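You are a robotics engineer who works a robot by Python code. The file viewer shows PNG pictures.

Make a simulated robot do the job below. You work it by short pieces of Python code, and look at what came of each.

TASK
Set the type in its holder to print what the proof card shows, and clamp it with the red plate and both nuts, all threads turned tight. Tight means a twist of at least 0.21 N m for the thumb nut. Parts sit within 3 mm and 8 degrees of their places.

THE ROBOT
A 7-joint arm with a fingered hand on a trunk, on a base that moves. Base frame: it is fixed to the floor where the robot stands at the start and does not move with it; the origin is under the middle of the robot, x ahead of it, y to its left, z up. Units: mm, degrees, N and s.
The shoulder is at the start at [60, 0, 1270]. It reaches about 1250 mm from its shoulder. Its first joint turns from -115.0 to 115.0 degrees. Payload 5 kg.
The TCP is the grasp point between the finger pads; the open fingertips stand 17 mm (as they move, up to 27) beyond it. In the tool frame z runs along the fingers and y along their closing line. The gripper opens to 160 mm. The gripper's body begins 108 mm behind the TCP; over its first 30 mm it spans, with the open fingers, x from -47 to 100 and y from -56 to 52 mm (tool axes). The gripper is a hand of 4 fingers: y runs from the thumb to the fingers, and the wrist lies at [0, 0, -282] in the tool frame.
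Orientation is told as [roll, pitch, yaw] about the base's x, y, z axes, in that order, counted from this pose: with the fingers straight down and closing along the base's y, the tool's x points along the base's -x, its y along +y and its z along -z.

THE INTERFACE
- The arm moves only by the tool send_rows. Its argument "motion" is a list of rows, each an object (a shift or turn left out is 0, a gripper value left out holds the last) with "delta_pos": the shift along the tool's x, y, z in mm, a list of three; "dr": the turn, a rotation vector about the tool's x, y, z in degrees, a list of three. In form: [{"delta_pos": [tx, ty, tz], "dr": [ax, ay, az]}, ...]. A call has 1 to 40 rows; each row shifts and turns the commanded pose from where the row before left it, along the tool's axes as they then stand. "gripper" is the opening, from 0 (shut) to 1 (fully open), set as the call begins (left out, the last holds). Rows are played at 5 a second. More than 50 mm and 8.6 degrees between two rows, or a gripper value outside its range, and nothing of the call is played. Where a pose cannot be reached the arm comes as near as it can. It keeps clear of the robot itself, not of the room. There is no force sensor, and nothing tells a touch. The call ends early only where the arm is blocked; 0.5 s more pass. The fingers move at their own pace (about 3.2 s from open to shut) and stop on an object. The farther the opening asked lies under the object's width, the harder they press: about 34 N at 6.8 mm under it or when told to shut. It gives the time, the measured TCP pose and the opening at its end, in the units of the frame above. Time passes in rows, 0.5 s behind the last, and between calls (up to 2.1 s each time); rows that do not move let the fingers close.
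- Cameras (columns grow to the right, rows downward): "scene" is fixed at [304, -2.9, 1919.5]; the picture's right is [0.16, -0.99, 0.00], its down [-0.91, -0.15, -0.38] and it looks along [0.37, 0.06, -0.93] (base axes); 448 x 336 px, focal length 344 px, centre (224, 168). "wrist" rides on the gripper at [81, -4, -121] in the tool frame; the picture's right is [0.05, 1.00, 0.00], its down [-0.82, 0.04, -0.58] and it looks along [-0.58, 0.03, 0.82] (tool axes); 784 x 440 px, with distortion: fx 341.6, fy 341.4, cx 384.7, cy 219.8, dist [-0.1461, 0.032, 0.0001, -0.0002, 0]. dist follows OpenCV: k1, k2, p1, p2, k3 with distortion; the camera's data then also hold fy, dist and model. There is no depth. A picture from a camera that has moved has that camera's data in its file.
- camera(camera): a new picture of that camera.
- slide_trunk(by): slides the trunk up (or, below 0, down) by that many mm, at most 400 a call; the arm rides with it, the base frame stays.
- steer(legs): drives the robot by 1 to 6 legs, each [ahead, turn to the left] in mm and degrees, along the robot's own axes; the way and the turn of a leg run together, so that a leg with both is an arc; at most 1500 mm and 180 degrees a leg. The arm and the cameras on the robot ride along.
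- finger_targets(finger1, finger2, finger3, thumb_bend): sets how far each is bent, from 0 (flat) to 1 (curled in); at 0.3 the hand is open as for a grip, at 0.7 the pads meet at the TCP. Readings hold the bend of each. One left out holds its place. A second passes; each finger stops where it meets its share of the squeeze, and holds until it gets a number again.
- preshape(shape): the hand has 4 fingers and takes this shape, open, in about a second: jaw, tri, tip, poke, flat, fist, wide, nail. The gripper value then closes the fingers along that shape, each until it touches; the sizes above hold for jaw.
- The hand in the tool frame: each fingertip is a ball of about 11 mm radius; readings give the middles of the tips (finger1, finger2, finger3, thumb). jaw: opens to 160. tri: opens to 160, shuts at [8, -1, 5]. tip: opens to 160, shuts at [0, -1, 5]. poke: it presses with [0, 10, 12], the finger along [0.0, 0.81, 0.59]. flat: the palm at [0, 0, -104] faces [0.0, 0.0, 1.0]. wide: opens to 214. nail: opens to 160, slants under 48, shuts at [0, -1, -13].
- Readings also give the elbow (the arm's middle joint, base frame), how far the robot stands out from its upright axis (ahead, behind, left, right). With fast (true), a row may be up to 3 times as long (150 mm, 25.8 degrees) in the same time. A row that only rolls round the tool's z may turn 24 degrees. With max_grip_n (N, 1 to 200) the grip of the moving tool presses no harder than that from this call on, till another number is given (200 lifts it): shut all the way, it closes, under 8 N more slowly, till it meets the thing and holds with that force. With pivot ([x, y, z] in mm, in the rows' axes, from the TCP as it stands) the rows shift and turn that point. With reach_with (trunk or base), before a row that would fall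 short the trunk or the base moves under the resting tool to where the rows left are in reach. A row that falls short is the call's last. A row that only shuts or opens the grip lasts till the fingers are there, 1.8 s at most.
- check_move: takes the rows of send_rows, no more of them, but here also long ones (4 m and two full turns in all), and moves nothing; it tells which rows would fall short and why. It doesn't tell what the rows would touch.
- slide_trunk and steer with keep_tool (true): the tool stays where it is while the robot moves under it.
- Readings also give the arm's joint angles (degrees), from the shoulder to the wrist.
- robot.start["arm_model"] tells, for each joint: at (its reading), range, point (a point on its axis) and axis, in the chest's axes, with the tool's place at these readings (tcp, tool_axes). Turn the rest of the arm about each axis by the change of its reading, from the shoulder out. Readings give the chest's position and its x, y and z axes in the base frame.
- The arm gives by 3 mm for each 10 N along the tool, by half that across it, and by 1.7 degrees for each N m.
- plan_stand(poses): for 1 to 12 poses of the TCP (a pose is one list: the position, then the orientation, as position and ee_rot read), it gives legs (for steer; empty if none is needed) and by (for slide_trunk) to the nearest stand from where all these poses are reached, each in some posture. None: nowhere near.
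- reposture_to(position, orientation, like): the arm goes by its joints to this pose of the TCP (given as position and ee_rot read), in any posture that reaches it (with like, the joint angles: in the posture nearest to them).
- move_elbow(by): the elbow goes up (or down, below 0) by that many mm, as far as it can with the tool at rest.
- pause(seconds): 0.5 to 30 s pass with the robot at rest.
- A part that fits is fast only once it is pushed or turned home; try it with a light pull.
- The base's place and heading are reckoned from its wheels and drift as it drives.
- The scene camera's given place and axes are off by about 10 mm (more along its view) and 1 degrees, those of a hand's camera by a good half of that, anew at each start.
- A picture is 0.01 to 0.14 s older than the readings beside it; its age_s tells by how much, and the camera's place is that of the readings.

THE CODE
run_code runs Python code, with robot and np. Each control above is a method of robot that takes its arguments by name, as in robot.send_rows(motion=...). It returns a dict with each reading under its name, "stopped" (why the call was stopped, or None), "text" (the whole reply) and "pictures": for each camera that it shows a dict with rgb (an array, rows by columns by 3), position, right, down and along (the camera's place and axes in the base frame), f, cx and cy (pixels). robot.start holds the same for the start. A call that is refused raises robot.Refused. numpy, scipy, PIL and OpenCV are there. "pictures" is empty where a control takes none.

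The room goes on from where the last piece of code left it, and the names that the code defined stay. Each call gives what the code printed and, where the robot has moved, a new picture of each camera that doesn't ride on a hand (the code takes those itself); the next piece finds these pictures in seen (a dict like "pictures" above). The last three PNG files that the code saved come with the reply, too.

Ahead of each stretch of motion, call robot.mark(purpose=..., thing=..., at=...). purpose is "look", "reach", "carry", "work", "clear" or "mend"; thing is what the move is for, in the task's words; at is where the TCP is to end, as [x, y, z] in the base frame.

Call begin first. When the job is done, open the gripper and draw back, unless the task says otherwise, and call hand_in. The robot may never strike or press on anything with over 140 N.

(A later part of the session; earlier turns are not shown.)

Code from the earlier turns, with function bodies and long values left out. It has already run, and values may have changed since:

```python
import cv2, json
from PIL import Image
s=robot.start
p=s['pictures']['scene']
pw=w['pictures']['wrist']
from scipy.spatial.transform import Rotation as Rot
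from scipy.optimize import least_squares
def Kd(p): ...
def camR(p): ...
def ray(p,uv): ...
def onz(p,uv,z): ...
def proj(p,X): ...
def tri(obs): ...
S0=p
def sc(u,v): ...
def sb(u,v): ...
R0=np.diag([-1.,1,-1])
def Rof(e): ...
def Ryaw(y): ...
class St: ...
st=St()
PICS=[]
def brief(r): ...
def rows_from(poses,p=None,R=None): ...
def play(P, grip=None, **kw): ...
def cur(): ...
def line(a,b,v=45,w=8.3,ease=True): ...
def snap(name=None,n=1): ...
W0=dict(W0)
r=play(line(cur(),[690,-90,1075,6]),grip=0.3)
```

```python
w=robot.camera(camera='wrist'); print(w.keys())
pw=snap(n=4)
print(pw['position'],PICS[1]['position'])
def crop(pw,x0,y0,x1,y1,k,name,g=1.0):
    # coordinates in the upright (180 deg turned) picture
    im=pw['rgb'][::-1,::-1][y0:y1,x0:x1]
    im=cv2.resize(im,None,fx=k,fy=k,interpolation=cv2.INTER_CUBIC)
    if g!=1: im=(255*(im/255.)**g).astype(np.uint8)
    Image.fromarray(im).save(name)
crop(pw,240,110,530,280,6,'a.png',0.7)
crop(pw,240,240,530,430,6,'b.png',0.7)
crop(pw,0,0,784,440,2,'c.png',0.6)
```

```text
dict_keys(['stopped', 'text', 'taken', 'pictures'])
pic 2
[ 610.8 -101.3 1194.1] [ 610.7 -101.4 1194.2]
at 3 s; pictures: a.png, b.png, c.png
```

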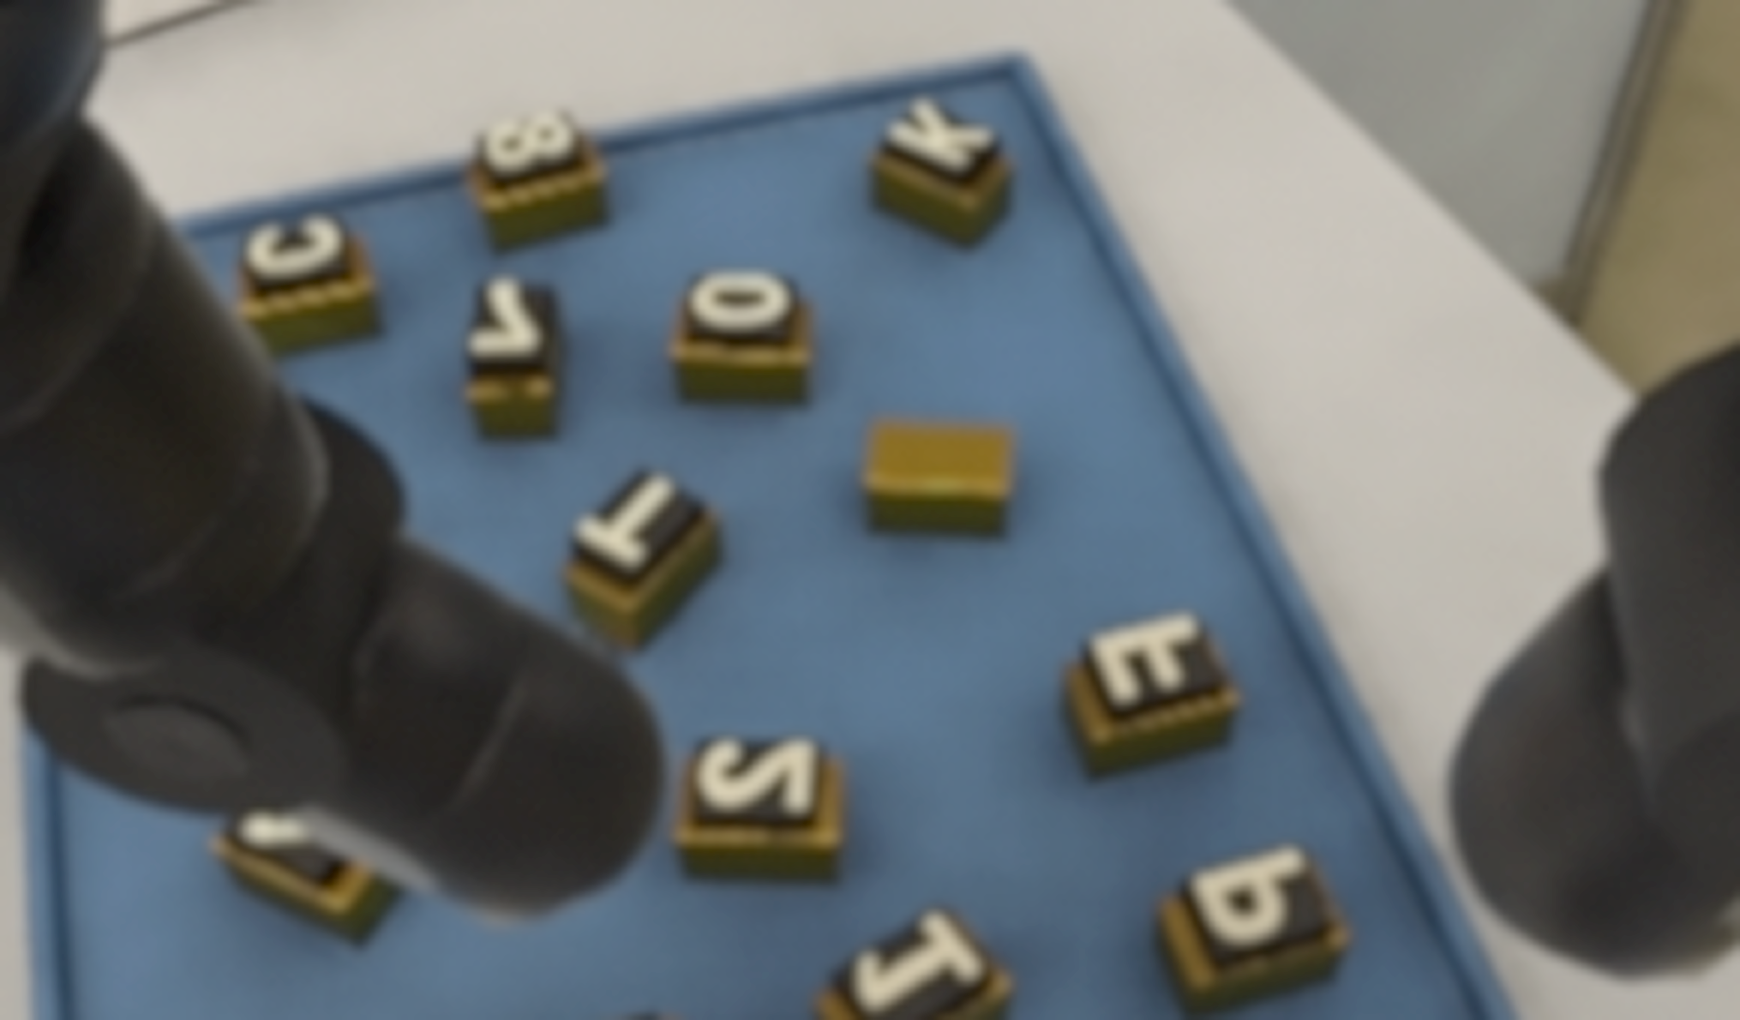

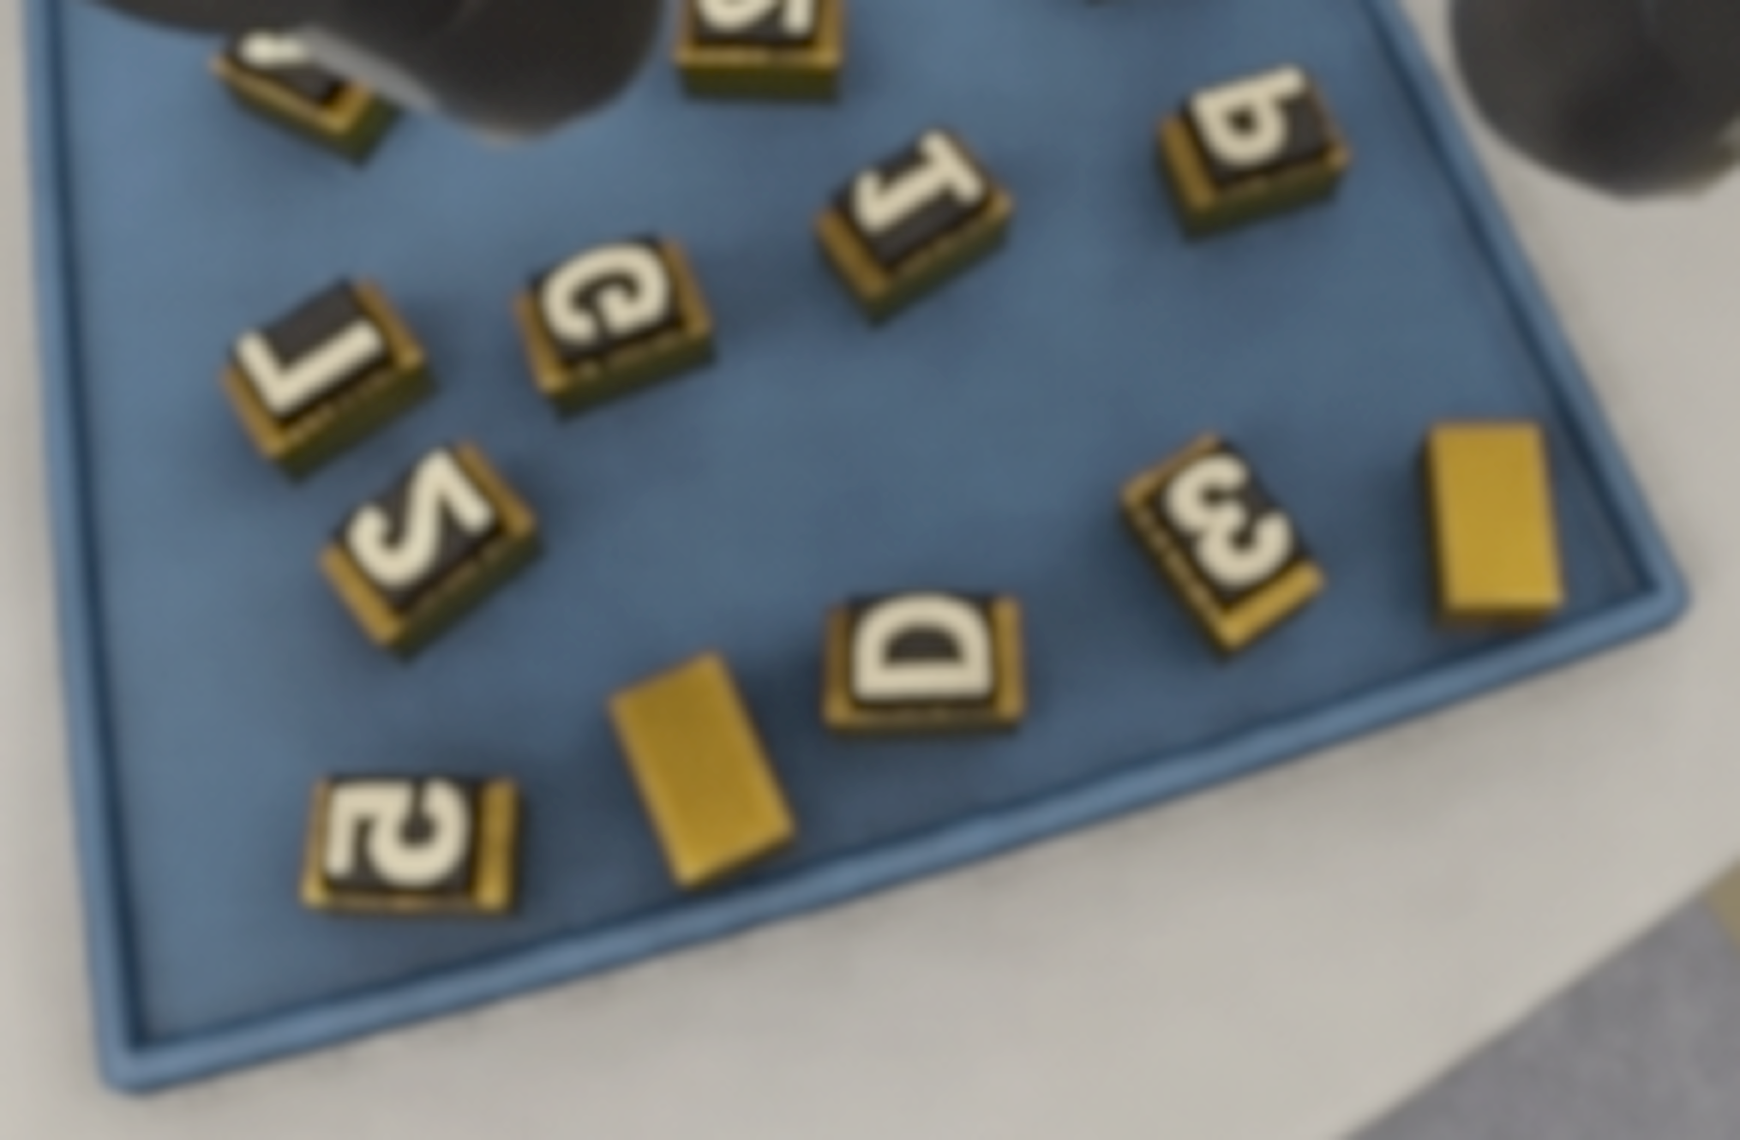

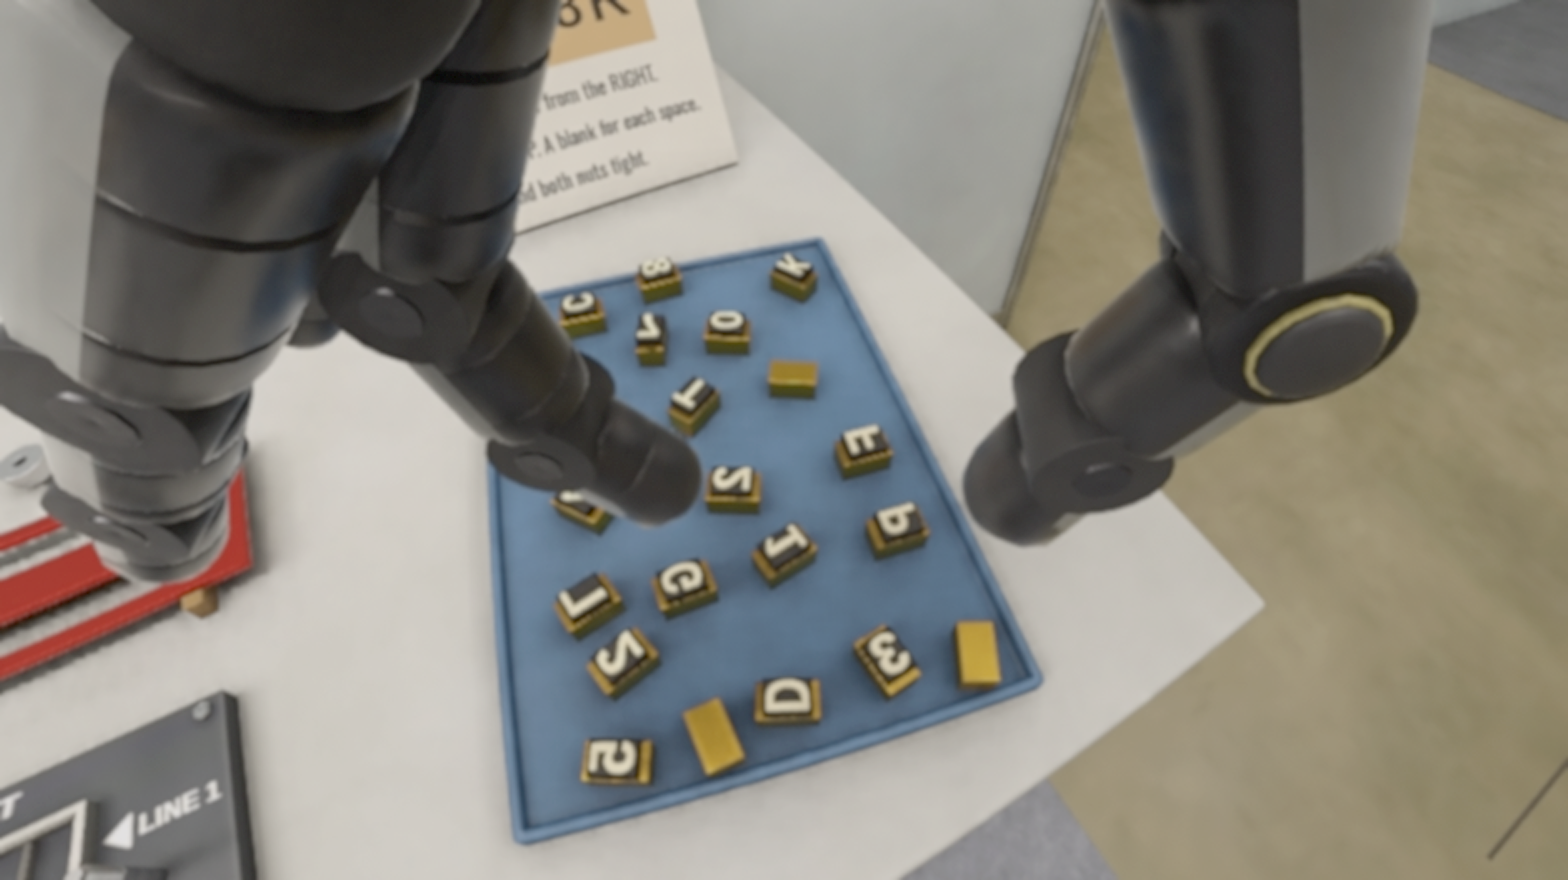

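```python
def up(u,v,x0=0,y0=0,k=1):
    # from crop pixel to raw pixel
    x=(u+0.5)/k-0.5+x0; y=(v+0.5)/k-0.5+y0
    return np.array([783-x,439-y])
def blobs(pw,thr=170,amin=8):
    im=pw['rgb'].astype(int)
    m=(im[...,2]>thr-40)&(im[...,0]>thr)&(im[...,1]>thr)
    n,l,stt,c=cv2.connectedComponentsWithStats(m.astype(np.uint8))
    return [(c[i],stt[i,4]) for i in range(1,n) if amin<stt[i,4]<1500]
A=lambda u,v: up(u,v,784-620,440-330,5)
B=lambda u,v: up(u,v,240,240,6)
Cc=lambda u,v: up(u,v,240,110,6)
for n,a,b in [('D',A(530,865),B(922,648)),('3',A(700,790),B(1228,520)),('G',A(378,702),B(605,295)),('2a',A(474,538),Cc(757,776)),('O',A(492,268),Cc(741,300)),('K',A(622,156),Cc(938,135)),('blank1',A(862,782),B(1494,516)),('blank2',A(422,935),B(702,768)),('blank3',A(608,352),Cc(940,457)),('tray nl',A(122,1120),B(122,1072)),('tray nr',A(975,828),B(1672,592)),('tray fr',A(703,103),Cc(1020,58))]:
    print(n,tri([(PICS[0],a),(PICS[2],b)]))
print(tri([(PICS[0],(333,191)),(PICS[2],up(1265,603,0,0,2))]))
q=onz(PICS[2],[B(1428,424),B(1541,424),B(1563,608),B(1443,612)],905); print(q,np.linalg.norm(q-np.roll(q,1,0),axis=1))
import glob; print(glob.glob('/usr/share/fonts/**/*.ttf',recursive=True)[:40])
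import os; print(os.cpu_count())
```

```text
D (array([686.47, -83.7 , 883.13]), [2.6, 2.6])
3 (array([ 712.87, -127.23,  883.52]), [2.6, 2.6])
G (array([733.58, -23.95, 885.92]), [2.4, 2.4])
2a (array([792.29, -37.45, 888.54]), [2.0, 2.0])
O (array([903.5 , -10.84, 893.08]), [1.0, 1.0])
K (array([964.6 , -42.15, 890.49]), [0.7, 0.7])
blank1 (array([ 723.18, -170.65,  873.37]), [2.3, 2.3])
blank2 (array([666.09, -53.82, 874.18]), [2.0, 2.0])
blank3 (array([879.04, -56.27, 878.8 ]), [1.6, 1.6])
tray nl (array([608.09,  23.95, 862.63]), [2.0, 2.0])
tray nr (array([ 717.85, -203.24,  860.07]), [3.3, 3.3])
tray fr (array([1027.74,  -52.79,  863.67]), [1.4, 1.4])
(array([ 776.29, -339.1 ,  852.38]), [3.8, 3.8])
[[ 726.99 -154.43  905.  ]
 [ 729.32 -171.29  905.  ]
 [ 701.97 -174.86  905.  ]
 [ 699.15 -157.75  905.  ]] [28.04 17.03 27.58 17.34]
[]
2
at 3 s; pictures: none, as the robot has not moved
```

```python
r=play(line(cur(),[775,-42,985,8]))
print(r['text'])
pw=snap(n=3)
crop(pw,0,0,784,440,2,'c.png',0.7)
crop(pw,250,170,540,380,6,'b.png',0.7)
```

```text
t 4.5 pos [773.9, -42.6, 983.7] rot [0.2, 0.1, 7.7] w 47.6 stop None | cmd [775. -42. 985.] 8.0 | j [15.6, 46.7, 17.4, 94.4, -18.8, 42.0, -86.9]
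clock: 4.5
position: [773.9, -42.6, 983.7]
ee_rot: [0.2, 0.1, 7.7]
grip_width: 47.6
shape: tip
bend: [0.01, 0.58, 0.01, 0.58]
fingertips: [[29.8, 125.1, -15.0], [-0.2, 34.3, 7.3], [-29.8, 124.9, -14.9], [-0.5, -36.8, 4.3]]
joint angles: [15.6, 46.7, 17.4, 94.4, -18.8, 42.0, -86.9]
elbow: [438.7, -92.2, 1584.8]
joints allow a turn about the tool's z of: [320.0, -110.0]
trunk travel left (down, up): [-625.0, 365.0]
robot x, y, heading: [5.7, -2.3, 0.3]
stands out: [837.0, 310.0, 350.0, 350.0]
chest position: [0.2, -0.5, 1270.1]
chest axes: [[1.0, -0.0001, 0.0], [0.0001, 1.0, 0.0], [0.0, 0.0, 1.0]]
pic 3
at 4 s; pictures: scene, c.png, b.png
```

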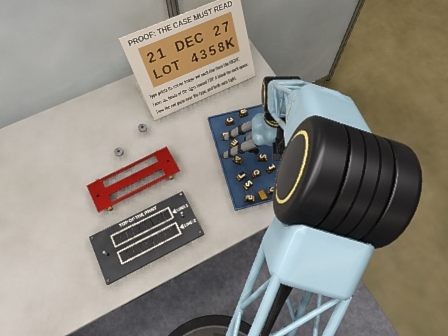

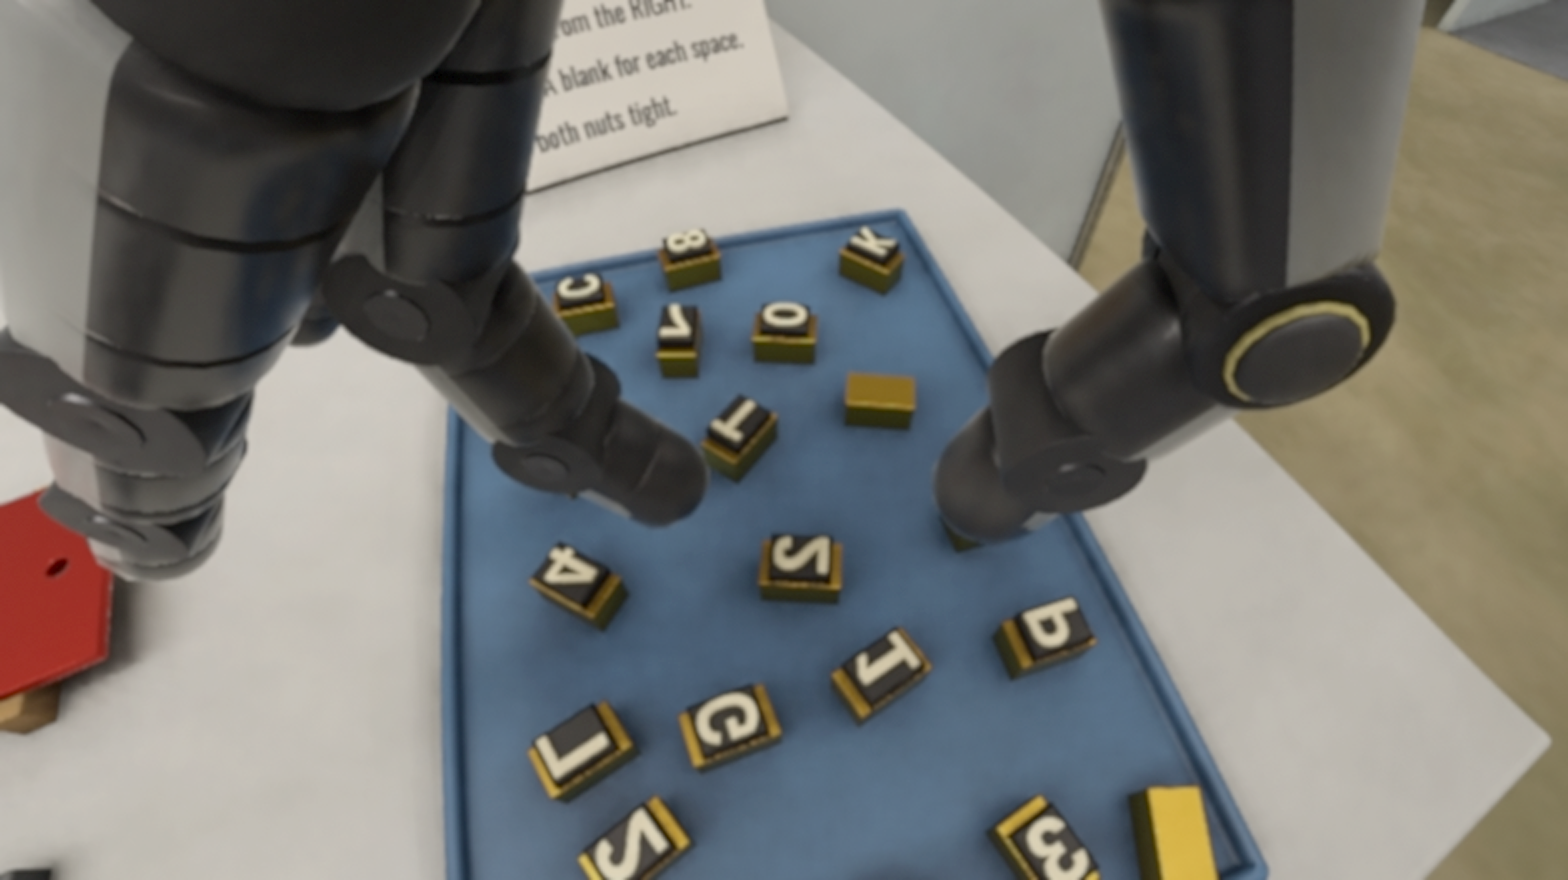

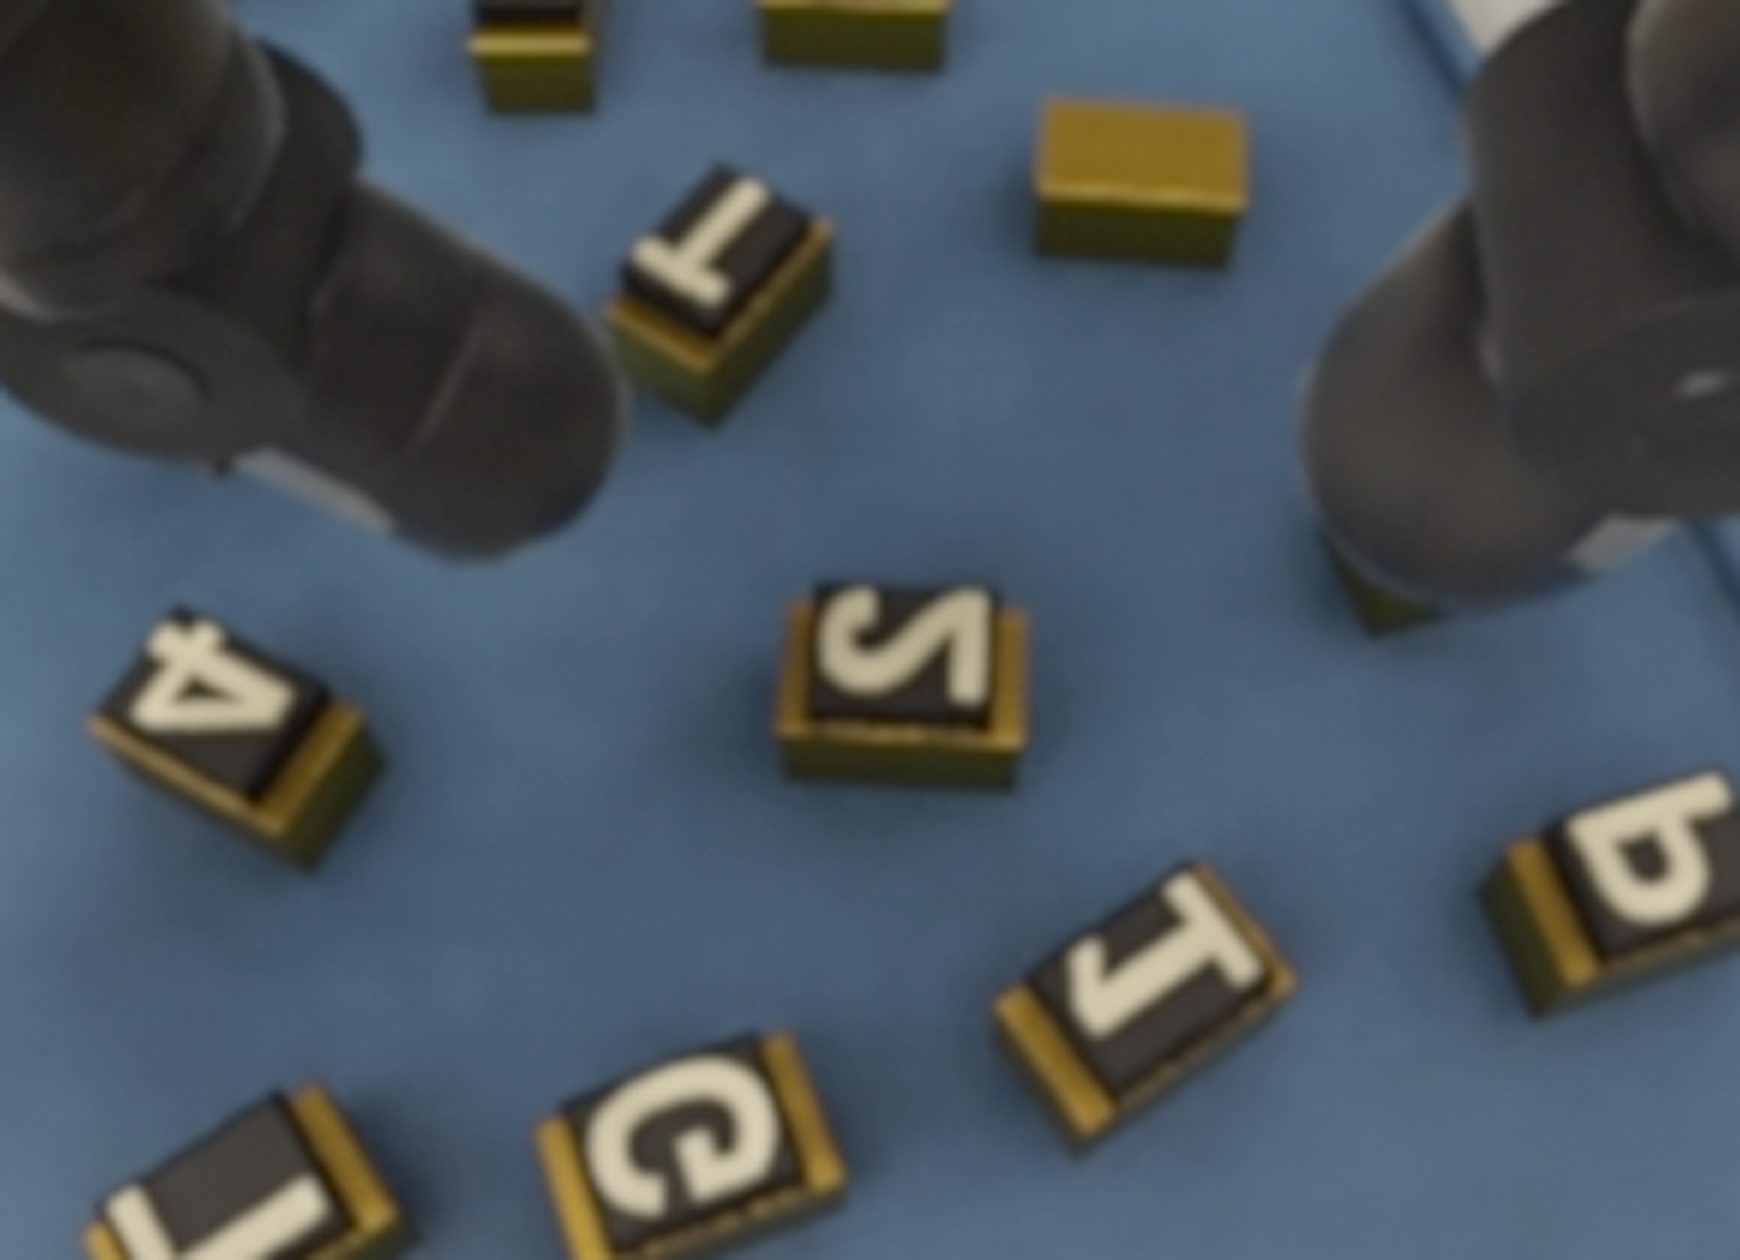

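```python
from scipy import ndimage as ndi
CAL=np.zeros(6)
def cam(pw,cal=None,dp=None):
    cal=CAL if cal is None else cal
    U,_,Vt=np.linalg.svd(camR(pw)); Rr=U@Vt
    Rn=Rr@Rot.from_rotvec(cal[3:6],degrees=True).as_matrix(); pos=pw['position']+Rr@cal[:3]
    if dp is not None:
        D=Rot.from_rotvec(dp[3:],degrees=True).as_matrix(); Rn=D@Rn; pos=pw['tp']+D@(pos-pw['tp'])+dp[:3]
    q=dict(pw); q.update(position=pos,right=Rn[:,0],down=Rn[:,1],along=Rn[:,2]); return q
def glyph_centroid(pw,uv,rad):
    im=pw['rgb'].astype(float)
    b=np.minimum(im[...,2],im[...,0])
    x0,y0=int(uv[0]-rad),int(uv[1]-rad)
    if x0<0 or y0<0 or x0+2*rad+1>784 or y0+2*rad+1>440: return None
    w=b[y0:y0+2*rad+1,x0:x0+2*rad+1]
    m=w>110
    n,l,stt,c=cv2.connectedComponentsWithStats(m.astype(np.uint8))
    if n<2: return None
    i=1+np.argmax(stt[1:,4]); mm=ndi.binary_dilation(l==i,iterations=1)
    wt=np.clip(w-60,0,None)*mm
    yy,xx=np.mgrid[:w.shape[0],:w.shape[1]]
    return np.array([(wt*xx).sum()/wt.sum()+x0,(wt*yy).sum()/wt.sum()+y0])
g2={'C':up(578,300,0,0,2),'8':up(657,267,0,0,2),'K':up(793,265,0,0,2),'7':up(648,327,0,0,2),'O':up(727,320,0,0,2),'T':up(690,393,0,0,2),'F':up(862,438,0,0,2),'2a':up(732,479,0,0,2),'P':up(897,518,0,0,2),'1':up(785,542,0,0,2),'G':up(681,578,0,0,2),'L':up(583,600,0,0,2),'2b':up(620,653,0,0,2),'5':up(612,757,0,0,2),'D':up(787,696,0,0,2),'3':up(890,653,0,0,2)}
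vis={0:['K','O','F','2a','P','1','G','D','3','2b'],2:list(g2),3:['C','8','K','7','O','T','2a','P','1','G','L']}
OBS=[]
for k,uv in g2.items():
    X=onz(PICS[2],uv,890)[0]
    for i in vis:
        if k in vis[i]:
            u=proj(PICS[i],X)[0]; c=glyph_centroid(PICS[i],u,{0:11,2:18,3:24}[i])
            if c is not None: OBS.append((i,k,c)); print(i,k,c,c-u)
print(proj(PICS[3],PICS[3]['tp']+PICS[3]['tips']@PICS[3]['tR'].T), up(480,415,250,170,6),up(1480,435,250,170,6))
for i in (0,2,3):
    pw=PICS[i]; print(pw['tR'].T@(pw['position']-pw['tp']), (pw['tR'].T@camR(pw)).T.ravel()*100)
```

```text
2 C [496.73 302.15] [ 2.51 12.89]
3 C [498.47 313.17] [ 3.41 17.43]
2 8 [455.28 314.51] [0.55 8.76]
3 8 [441.62 329.72] [ 1.32 12.4 ]
0 K [497.53 307.18] [2.84 8.33]
2 K [387.13 320.91] [ 0.4  14.16]
3 K [344.63 335.32] [-2.34 18.46]
2 7 [459.08 276.03] [-0.15  0.27]
3 7 [445.37 277.92] [-1.42  1.85]
0 O [521.01 276.23] [ 0.72 -0.6 ]
2 O [420.09 279.97] [0.37 0.72]
3 O [390.91 282.74] [-0.06  2.79]
2 T [439.18 242.45] [ 0.96 -0.3 ]
3 T [416.3  228.84] [-0.09  2.07]
0 F [479.55 240.14] [ 0.3  -1.05]
2 F [352.98 221.57] [0.75 1.32]
0 2a [524.9  222.42] [ 0.93 -1.67]
2 2a [417.25 200.6 ] [0.03 0.85]
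3 2a [387.03 158.82] [3.6  0.93]
0 P [471.44 214.65] [ 0.22 -1.99]
2 P [335.51 180.96] [0.78 0.7 ]
3 P [258.   128.31] [1.32 4.2 ]
0 1 [509.48 203.7 ] [ 0.68 -2.35]
2 1 [390.75 168.73] [0.03 0.47]
3 1 [340.68 108.92] [0.06 4.51]
0 G [543.93 190.24] [ 1.03 -1.89]
2 G [442.43 151.3 ] [-0.29  1.04]
3 G [419.27  80.59] [-2.14  5.49]
2 L [492.86 138.63] [ 1.14 -0.62]
3 L [498.39  62.17] [-0.18  3.08]
0 2b [565.34 164.69] [ 1.99 -3.48]
2 2b [473.95 112.56] [ 0.73 -0.19]
2 5 [477.44  60.89] [0.22 0.14]
0 D [513.66 157.19] [ 0.83 -3.24]
2 D [389.99  91.17] [ 0.27 -0.08]
0 3 [480.05 172.04] [ 1.   -3.44]
2 3 [339.29 112.22] [ 1.06 -0.54]
[[695.45 181.21]
 [457.39 202.65]
 [630.63 286.45]
 [298.24 199.84]] [453.42 200.25] [286.75 196.92]
[  79.7    -2.49 -120.4 ] [  5.21  99.87   0.01 -81.5    4.26 -57.79 -57.71   3.    81.62]
[  79.5    -4.85 -120.66] [  5.16  99.86  -0.22 -81.61   4.09 -57.65 -57.57   3.14  81.71]
[  80.08   -2.9  -122.67] [  5.22  99.86  -0.04 -81.63   4.24 -57.61 -57.53   3.04  81.73]
at 4 s; pictures: none, as the robot has not moved
```

```python
def glyph_centroid(pw,uv,rad):
    im=pw['rgb'].astype(float)
    b=np.minimum(im[...,2],im[...,0])
    x0,y0=int(uv[0]-rad),int(uv[1]-rad)
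    if x0<0 or y0<0 or x0+2*rad+1>784 or y0+2*rad+1>440: return None
    w=b[y0:y0+2*rad+1,x0:x0+2*rad+1]
    m=w>110
    n,l,stt,c=cv2.connectedComponentsWithStats(m.astype(np.uint8))
    if n<2: return None
    d=np.linalg.norm(c[1:]-rad,axis=1)+1000*(stt[1:,4]<12)
    i=1+np.argmin(d)
    if stt[i,0]==0 or stt[i,1]==0 or stt[i,0]+stt[i,2]>2*rad or stt[i,1]+stt[i,3]>2*rad: return None
    mm=ndi.binary_dilation(l==i,iterations=1)
    wt=np.clip(w-60,0,None)*mm
    yy,xx=np.mgrid[:w.shape[0],:w.shape[1]]
    return np.array([(wt*xx).sum()/wt.sum()+x0,(wt*yy).sum()/wt.sum()+y0])
OBS=[]
for k,uv in g2.items():
    X=onz(PICS[2],uv,888)[0]
    for i in vis:
        if k in vis[i]:
            u=proj(PICS[i],X)[0]; c=glyph_centroid(PICS[i],u,{0:12,2:18,3:26}[i])
            if c is not None: OBS.append((i,k,c))
            else: print('miss',i,k)
# fingertip outline fit
def ball_fit(pw,uv0,r0,angs):
    g=cv2.GaussianBlur(pw['rgb'][...,2].astype(np.float32)-pw['rgb'][...,0]*1.0,(0,0),0.7)
    pts=[]
    for a in np.radians(angs):
        d=np.array([np.cos(a),np.sin(a)]); t=np.arange(r0-7,r0+7,.1); P=uv0+t[:,None]*d
        v=ndi.map_coordinates(g,[P[:,1],P[:,0]],order=1); k=np.argmax(np.gradient(ndi.gaussian_filter1d(v,6))); pts.append(P[k])
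    V=ray(pw,pts)
    # cone fit
    n,*_=np.linalg.lstsq(V,np.ones(len(V)),rcond=None); ca=1/np.linalg.norm(n); ax=n*ca
    res=np.degrees(np.arccos(V@ax)-np.arccos(ca))
    return ax,np.sqrt(1-ca*ca),res,np.array(pts)
pw=PICS[3]
fb=ball_fit(pw,up(480,415,250,170,6),24,np.arange(150,270,6)); tb=ball_fit(pw,up(1480,435,250,170,6),29,np.arange(-30,50,6))
for b,t in((fb,pw['tips'][1]),(tb,pw['tips'][3])):
    print(proj(pw,pw['position']+b[0]*150),'r at 150',b[1]*np.linalg.norm(t-[81,-4,-121]),b[2])
names=list(g2)
def ba_res(x):
    cal=x[:6]; z=x[6]; dps={i:x[7+6*j:13+6*j] for j,i in enumerate((0,2,3))}; XY=x[25:].reshape(-1,2)
    cs={i:cam(PICS[i],cal,dps[i]) for i in dps}
    r=[(proj(cs[i],np.r_[XY[names.index(k)],z])[0]-c)/0.3 for i,k,c in OBS]
    r+=[cal[:3]/4,cal[3:]/0.6]+[np.r_[d[:3]/0.7,d[3:]/0.15] for d in dps.values()]
    # fingertips in nominal camera frame
    c0=cam(NOM,cal)
    r+=[(proj(c0,PICS[3]['tips'][1])[0]-up(480,415,250,170,6))/2.5,(proj(c0,PICS[3]['tips'][3])[0]-up(1480,435,250,170,6))/2.5]
    return np.concatenate(r)
Rm=np.mean([PICS[i]['tR'].T@camR(PICS[i]) for i in(0,2,3)],0)
NOM=dict(PICS[3]); NOM.update(position=np.array([81,-4,-121.]),right=Rm[:,0],down=Rm[:,1],along=Rm[:,2],tp=np.zeros(3))
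x0=np.r_[np.zeros(6),888,np.zeros(18),np.concatenate([onz(PICS[2],g2[k],888)[0,:2] for k in names])]
sol=least_squares(ba_res,x0); x=sol.x
sd=np.sqrt(np.diag(np.linalg.inv(sol.jac.T@sol.jac)))
print('cal',x[:6],sd[:6],'z',x[6],sd[6]); print(x[7:25].reshape(3,6)); print(sol.fun[:2*len(OBS)].std()*.3, sol.fun[-4:]*2.5)
for k,xy in zip(names,x[25:].reshape(-1,2)): print(k,xy)
```

```text
miss 2 8
miss 3 8
[[446.86 195.22]] r at 150 7.5651710196997355 [-0.14 -0.3  -0.41  0.36  0.41  0.37  0.2   0.06 -0.07 -0.16 -0.25 -0.26 -0.24 -0.23 -0.21 -0.14 -0.04  0.09  0.27  0.43]
[[287.85 197.78]] r at 150 12.700483502280708 [-0.07  0.02  0.06  0.05 -0.01 -0.01  0.01  0.03  0.03 -0.05 -0.1  -0.07  0.02  0.11]
Traceback (most recent call last):
  File "code9", line 56, in <module>
    sd=np.sqrt(np.diag(np.linalg.inv(sol.jac.T@sol.jac)))
                       ~~~~~~~~~~~~~^^^^^^^^^^^^^^^^^^^
numpy.linalg.LinAlgError: Singular matrix
at 4 s; pictures: none, as the robot has not moved
```

```python
names=[k for k in g2 if k!='8']
x0=np.r_[np.zeros(6),888,np.zeros(18),np.concatenate([onz(PICS[2],g2[k],888)[0,:2] for k in names])]
sol=least_squares(ba_res,x0); x=sol.x
sd=np.sqrt(np.diag(np.linalg.inv(sol.jac.T@sol.jac)))
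print('cal',x[:6],sd[:6],'z',x[6],sd[6]); print(x[7:25].reshape(3,6)); print(sol.fun[:2*len(OBS)].std()*.3, sol.fun[-4:]*2.5)
for k,xy in zip(names,x[25:].reshape(-1,2)): print(k,xy)
CAL=x[:6].copy(); ZF=x[6]; DP={i:x[7+6*j:13+6*j] for j,i in enumerate((0,2,3))}
c3=cam(PICS[3],CAL,DP[3]); E=lambda u,v: up(u,v,250,170,6)
for z in (ZF-6,ZF-8,ZF-10):
    print(z,onz(c3,[E(775,738),E(1027,748),E(1028,608),E(790,600)],z)[:,:2].ravel())
for z in (ZF-20,ZF-22,ZF-24):
    print(z,onz(c3,[E(783,778),E(1015,788)],z)[:,:2].ravel())
print(tri([(c3,E(1140,152)),(cam(PICS[2],CAL,DP[2]),Cc(940,457)),(cam(PICS[0],CAL,DP[0]),A(608,352))]))
print(tri([(c3,up(1551,741,0,0,2)),(cam(PICS[2],CAL,DP[2]),up(1265,603,0,0,2)),(cam(PICS[0],CAL,DP[0]),(333,191))]))
```

```text
cal [ 4.94  2.58  3.91  0.02 -0.32  0.57] [0.94 1.03 2.49 0.27 0.21 0.34] z 881.0731153645006 2.6188308068665287
[[ 0.42 -0.09 -0.12 -0.1  -0.06 -0.05]
 [-0.68  0.09  0.38  0.04 -0.09 -0.05]
 [ 0.25  0.   -0.26  0.04  0.17  0.04]]
0.3924566101662088 [-0.86 -0.91  1.53  1.25]
C [923.47  98.61]
K [979.79 -37.9 ]
7 [907.05  43.93]
O [921.1   -4.34]
T [856.78   4.76]
F [840.7  -98.45]
2a [801.08 -30.91]
P [ 791.61 -121.63]
1 [769.42 -66.55]
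G [742.57 -19.33]
L [721.41  26.93]
2b [699.05   1.31]
5 [653.43  -8.25]
D [692.04 -79.27]
3 [ 717.87 -122.82]
875.0731153645006 [791.03 -19.   794.95 -48.87 813.36 -46.37 809.38 -17.08]
873.0731153645006 [791.83 -18.72 795.79 -48.85 814.36 -46.33 810.34 -16.78]
871.0731153645006 [792.63 -18.44 796.62 -48.83 815.35 -46.29 811.3  -16.48]
861.0731153645006 [791.52 -19.14 795.22 -48.02]
859.0731153645006 [792.28 -18.88 796.01 -47.99]
857.0731153645006 [793.04 -18.62 796.8  -47.97]
(array([892.05, -52.17, 869.12]), [0.7, 0.1, 0.6])
(array([ 780.51, -337.72,  848.09]), [1.5, 1.3, 2.8])
at 4 s; pictures: none, as the robot has not moved
```

```python
DIM=dict(w=18.,l=30.,h=16.,bw=15.,bl=21.,bh=10.,g=1.0)
SS=6
def box_faces(w,l,z0,z1):
    x,y=w/2,l/2
    return [(np.array([[x,-y,z0],[x,y,z0],[x,y,z1],[x,-y,z1]]),[1,0,0]),(np.array([[-x,-y,z0],[-x,y,z0],[-x,y,z1],[-x,-y,z1]]),[-1,0,0]),
            (np.array([[-x,y,z0],[x,y,z0],[x,y,z1],[-x,y,z1]]),[0,1,0]),(np.array([[-x,-y,z0],[x,-y,z0],[x,-y,z1],[-x,-y,z1]]),[0,-1,0]),
            (np.array([[-x,-y,z1],[x,-y,z1],[x,y,z1],[-x,y,z1]]),[0,0,1])]
def pose_R(q): # x,y,z,yaw[,rx,ry] ; piece y = head
    R=Rot.from_euler('z',q[3],degrees=True).as_matrix()
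    if len(q)>4: R=R@Rot.from_rotvec([q[4],q[5],0],degrees=True).as_matrix()
    return R
def fill(lab,c,roi,P,val):
    uv=(proj(c,P)-roi[:2]+0.5)*SS-0.5
    cv2.fillPoly(lab,[np.round(uv*16).astype(np.int32)],int(val),shift=4)
def piece_labels(lab,c,roi,q,blank,D,off=1):
    R=pose_R(q); t=np.array(q[:3])
    F=box_faces(D['w'],D['l'],0,D['h'])+([] if blank else box_faces(D['bw'],D['bl'],D['h'],D['h']+D['bh']))
    for k,(P,n) in enumerate(F):
        Pw=P@R.T+t
        if (R@n)@(c['position']-Pw[0])>0: fill(lab,c,roi,Pw,k+off)
BLUR=1.15
def layers(lab,ids,sig=None):
    h,w=lab.shape[0]//SS,lab.shape[1]//SS
    return np.stack([cv2.GaussianBlur(cv2.resize((lab==k).astype(np.float32),(w,h),interpolation=cv2.INTER_AREA),(0,0),sig or BLUR) for k in ids],-1)
def roi_of(c,q,m=7):
    R=pose_R(q); P=np.concatenate([f[0] for f in box_faces(DIM['w'],DIM['l'],0,DIM['h']+DIM['bh'])])@R.T+q[:3]
    uv=proj(c,P); a=np.floor(uv.min(0)-m).astype(int); b=np.ceil(uv.max(0)+m).astype(int)
    return np.r_[np.maximum(a,0),np.minimum(b,[784,440])]
class View:
    def __init__(s,c,q,blank,occ=None,grow=3):
        s.c=c; s.blank=blank; s.roi=roi=roi_of(c,q); s.im=c['rgb'][roi[1]:roi[3],roi[0]:roi[2]].astype(np.float32)
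        s.shape=((roi[3]-roi[1])*SS,(roi[2]-roi[0])*SS)
        lab=np.zeros(s.shape,np.uint8); piece_labels(lab,c,roi,q,blank,DIM)
        sil=layers(lab,[0],0.3)[...,0]<0.5
        m=ndi.binary_dilation(sil,iterations=grow) if grow>0 else ndi.binary_erosion(sil,iterations=-grow)
        if not blank:
            wh=(np.minimum(s.im[...,0],s.im[...,2])>95)&ndi.binary_dilation(layers(lab,[10],.3)[...,0]>.5,iterations=2)
            m&=~ndi.binary_dilation(wh,iterations=2)
        if occ is not None: m&=~occ[roi[1]:roi[3],roi[0]:roi[2]]
        s.m=m; yy,xx=np.mgrid[:m.shape[0],:m.shape[1]]; s.xx=(xx/xx.max()-.5)[m]; s.yy=(yy/yy.max()-.5)[m]
    def res(s,q,D=None,full=False):
        lab=np.zeros(s.shape,np.uint8); piece_labels(lab,s.c,s.roi,q,s.blank,D or DIM)
        L=layers(lab,range(6 if s.blank else 11)); Am=L[s.m]; Am=np.c_[Am,Am[:,0]*s.xx,Am[:,0]*s.yy]; Y=s.im[s.m]
        pri=np.array([[60,85,115]]+[[60,55,20]]*4+[[140,105,30]]+[[25,22,20]]*4+[[45,42,40]])[:L.shape[-1]]; pri=np.r_[pri,np.zeros((2,3))]
        lam=0.5
        col=np.linalg.solve(Am.T@Am+lam*np.eye(Am.shape[1]),Am.T@Y+lam*pri)
        r=Am@col-Y
        if full:
            o=s.im.copy(); o[s.m]=Am@col; o[~s.m]*=0.4; return o,col
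        return r.ravel()/8
def gn(f,x0,h,it=6,verbose=False):
    x=np.array(x0,float); h=np.broadcast_to(h,x.shape); r=f(x)
    for k in range(it):
        J=np.stack([(f(x+h[i]*np.eye(len(x))[i])-f(x-h[i]*np.eye(len(x))[i]))/(2*h[i]) for i in range(len(x))],1)
        d=-np.linalg.lstsq(J,r,rcond=None)[0]; ok=False
        for a in (1,.5,.2):
            r2=f(x+a*d)
            if r2@r2<r@r: x=x+a*d; r=r2; ok=True; break
        if verbose: print(k,x,r.std())
        if not ok or np.max(np.abs(a*d)/h)<0.08: break
    return x,r,J
def tile(ims,name,k=5,cols=6):
    h=max(i.shape[0] for i in ims); w=max(i.shape[1] for i in ims); n=len(ims); rows=(n+cols-1)//cols
    T=np.zeros((rows*h,cols*w,3),np.uint8)
    for j,i in enumerate(ims): T[j//cols*h:j//cols*h+i.shape[0],j%cols*w:j%cols*w+i.shape[1]]=np.clip(255*(np.clip(i[::-1,::-1],0,255)/255)**.7,0,255)
    Image.fromarray(cv2.resize(T,None,fx=k,fy=k,interpolation=cv2.INTER_CUBIC)).save(name)
GXY=dict(zip(names,x[25:].reshape(-1,2)))
ZT=ZF-27
Q={'2a':[801,-31,ZT,7.5],'1':[770,-66,ZT,45],'G':[742.5,-19.3,ZT,205],'L':[722,27,ZT,215],'P':[791,-121,ZT,30],'b3':[892,-52,ZT,5],'O':[921,-4.3,ZT,5],'T':[856.5,4,ZT,62]}
Q={k:np.array(v,float) for k,v in Q.items()}
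import time; t0=time.time()
ims=[]
for k in Q:
    for rep in range(2):
        v=View(c3,Q[k],k[0]=='b')
        xx,r,J=gn(lambda a:v.res([a[0],a[1],ZT,a[2]]),Q[k][[0,1,3]],[.3,.3,1.]); Q[k][[0,1,3]]=xx
    print(k,Q[k],r.std()); ims+=[v.im,v.res(Q[k],full=True)[0]]
tile(ims,'a.png',4); print(time.time()-t0)
```

```text
2a [804.07 -32.11 854.07   5.94] 1.0233677996730222
1 [768.87 -66.43 854.07  43.79] 0.8347065699602513
G [742.39 -19.02 854.07 212.05] 1.529671790369055
L [725.11  27.69 854.07 226.61] 1.4315676221716092
P [ 789.67 -120.6   854.07   29.03] 1.0631024839512664
b3 [891.63 -52.45 854.07   4.32] 0.6826756332791918
O [922.54  -4.07 854.07   4.55] 1.320436415131981
T [859.63   4.1  854.07  64.77] 0.8520050765461404
1.0711090564727783
at 4 s; pictures: a.png
```

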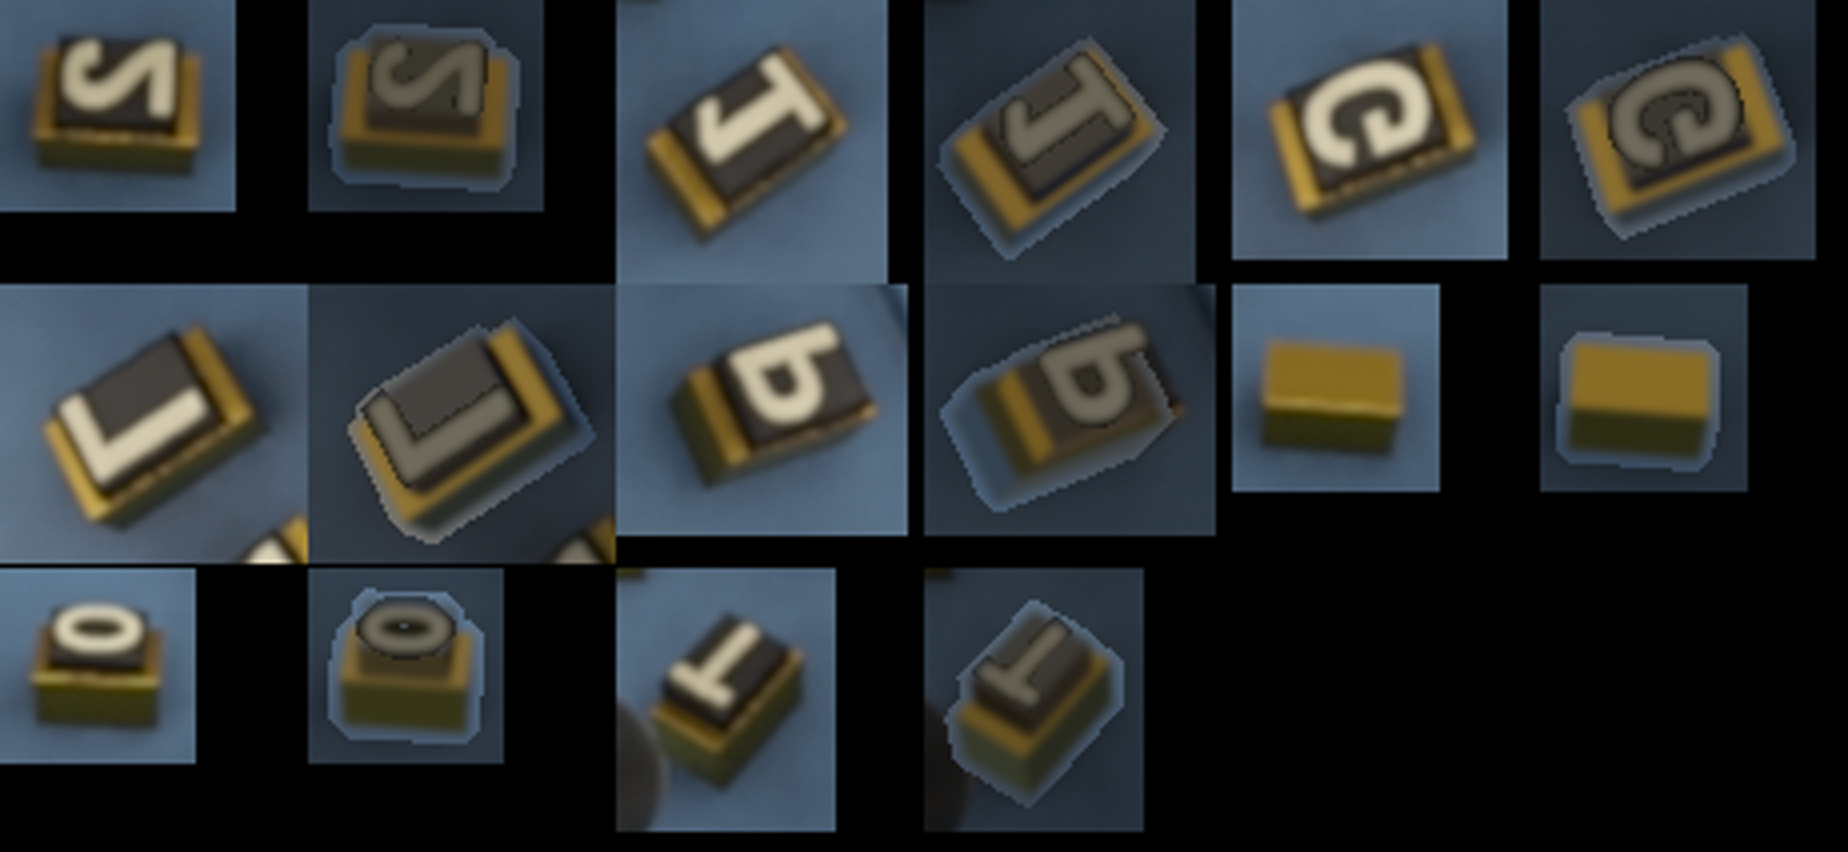

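```python
c2=cam(PICS[2],CAL,DP[2])
Q['P'][:2]=[791,-124]; Q['L'][3]=220
keys=['w','l','h','bw','bl','bh']
ks=list(Q)
DIM.update(h=15,bh=8); ZT=ZF-24.5
for rep in range(3):
    for k in ks: Q[k][2]=ZT
    V=[(k,View(c,Q[k],k[0]=='b')) for k in ks for c in (c2,c3)]
    def f(a):
        D=dict(DIM); D.update(zip(keys,a[:6])); P=a[7:].reshape(-1,3)
        return np.concatenate([v.res([*P[ks.index(k)][:2],a[6],P[ks.index(k)][2]],D) for k,v in V])
    a0=np.r_[[DIM[k] for k in keys],ZT,np.concatenate([Q[k][[0,1,3]] for k in ks])]
    a,r,J=gn(f,a0,np.r_[[.4]*7,[.3,.3,1]*len(ks)],it=4)
    DIM.update(zip(keys,a[:6])); ZT=a[6]
    for j,k in enumerate(ks): Q[k]=np.r_[a[7+3*j:9+3*j],ZT,a[9+3*j]]
    print(a[:7],r.std())
ims=[]
for k,v in V:
    if v.c is c3: print(k,Q[k]); ims+=[v.im,v.res(Q[k],full=True)[0]]
tile(ims,'a.png',4)
```

```text
[ 18.15  29.83  15.04  15.69  22.53   7.22 856.33] 0.9405001339280833
[ 18.15  29.83  15.04  15.69  22.53   7.22 856.33] 0.9429022097891037
[ 18.15  29.83  15.04  15.69  22.53   7.22 856.33] 0.9429022097891037
2a [803.58 -32.07 856.33   5.94]
1 [768.8  -66.28 856.33  44.  ]
G [742.42 -19.08 856.33 211.99]
L [724.99  27.67 856.33 226.75]
P [ 791.62 -124.14  856.33   26.63]
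b3 [890.24 -52.36 856.33   4.28]
O [920.98  -4.17 856.33   5.64]
T [859.23   3.95 856.33  65.64]
at 4 s; pictures: a.png
```

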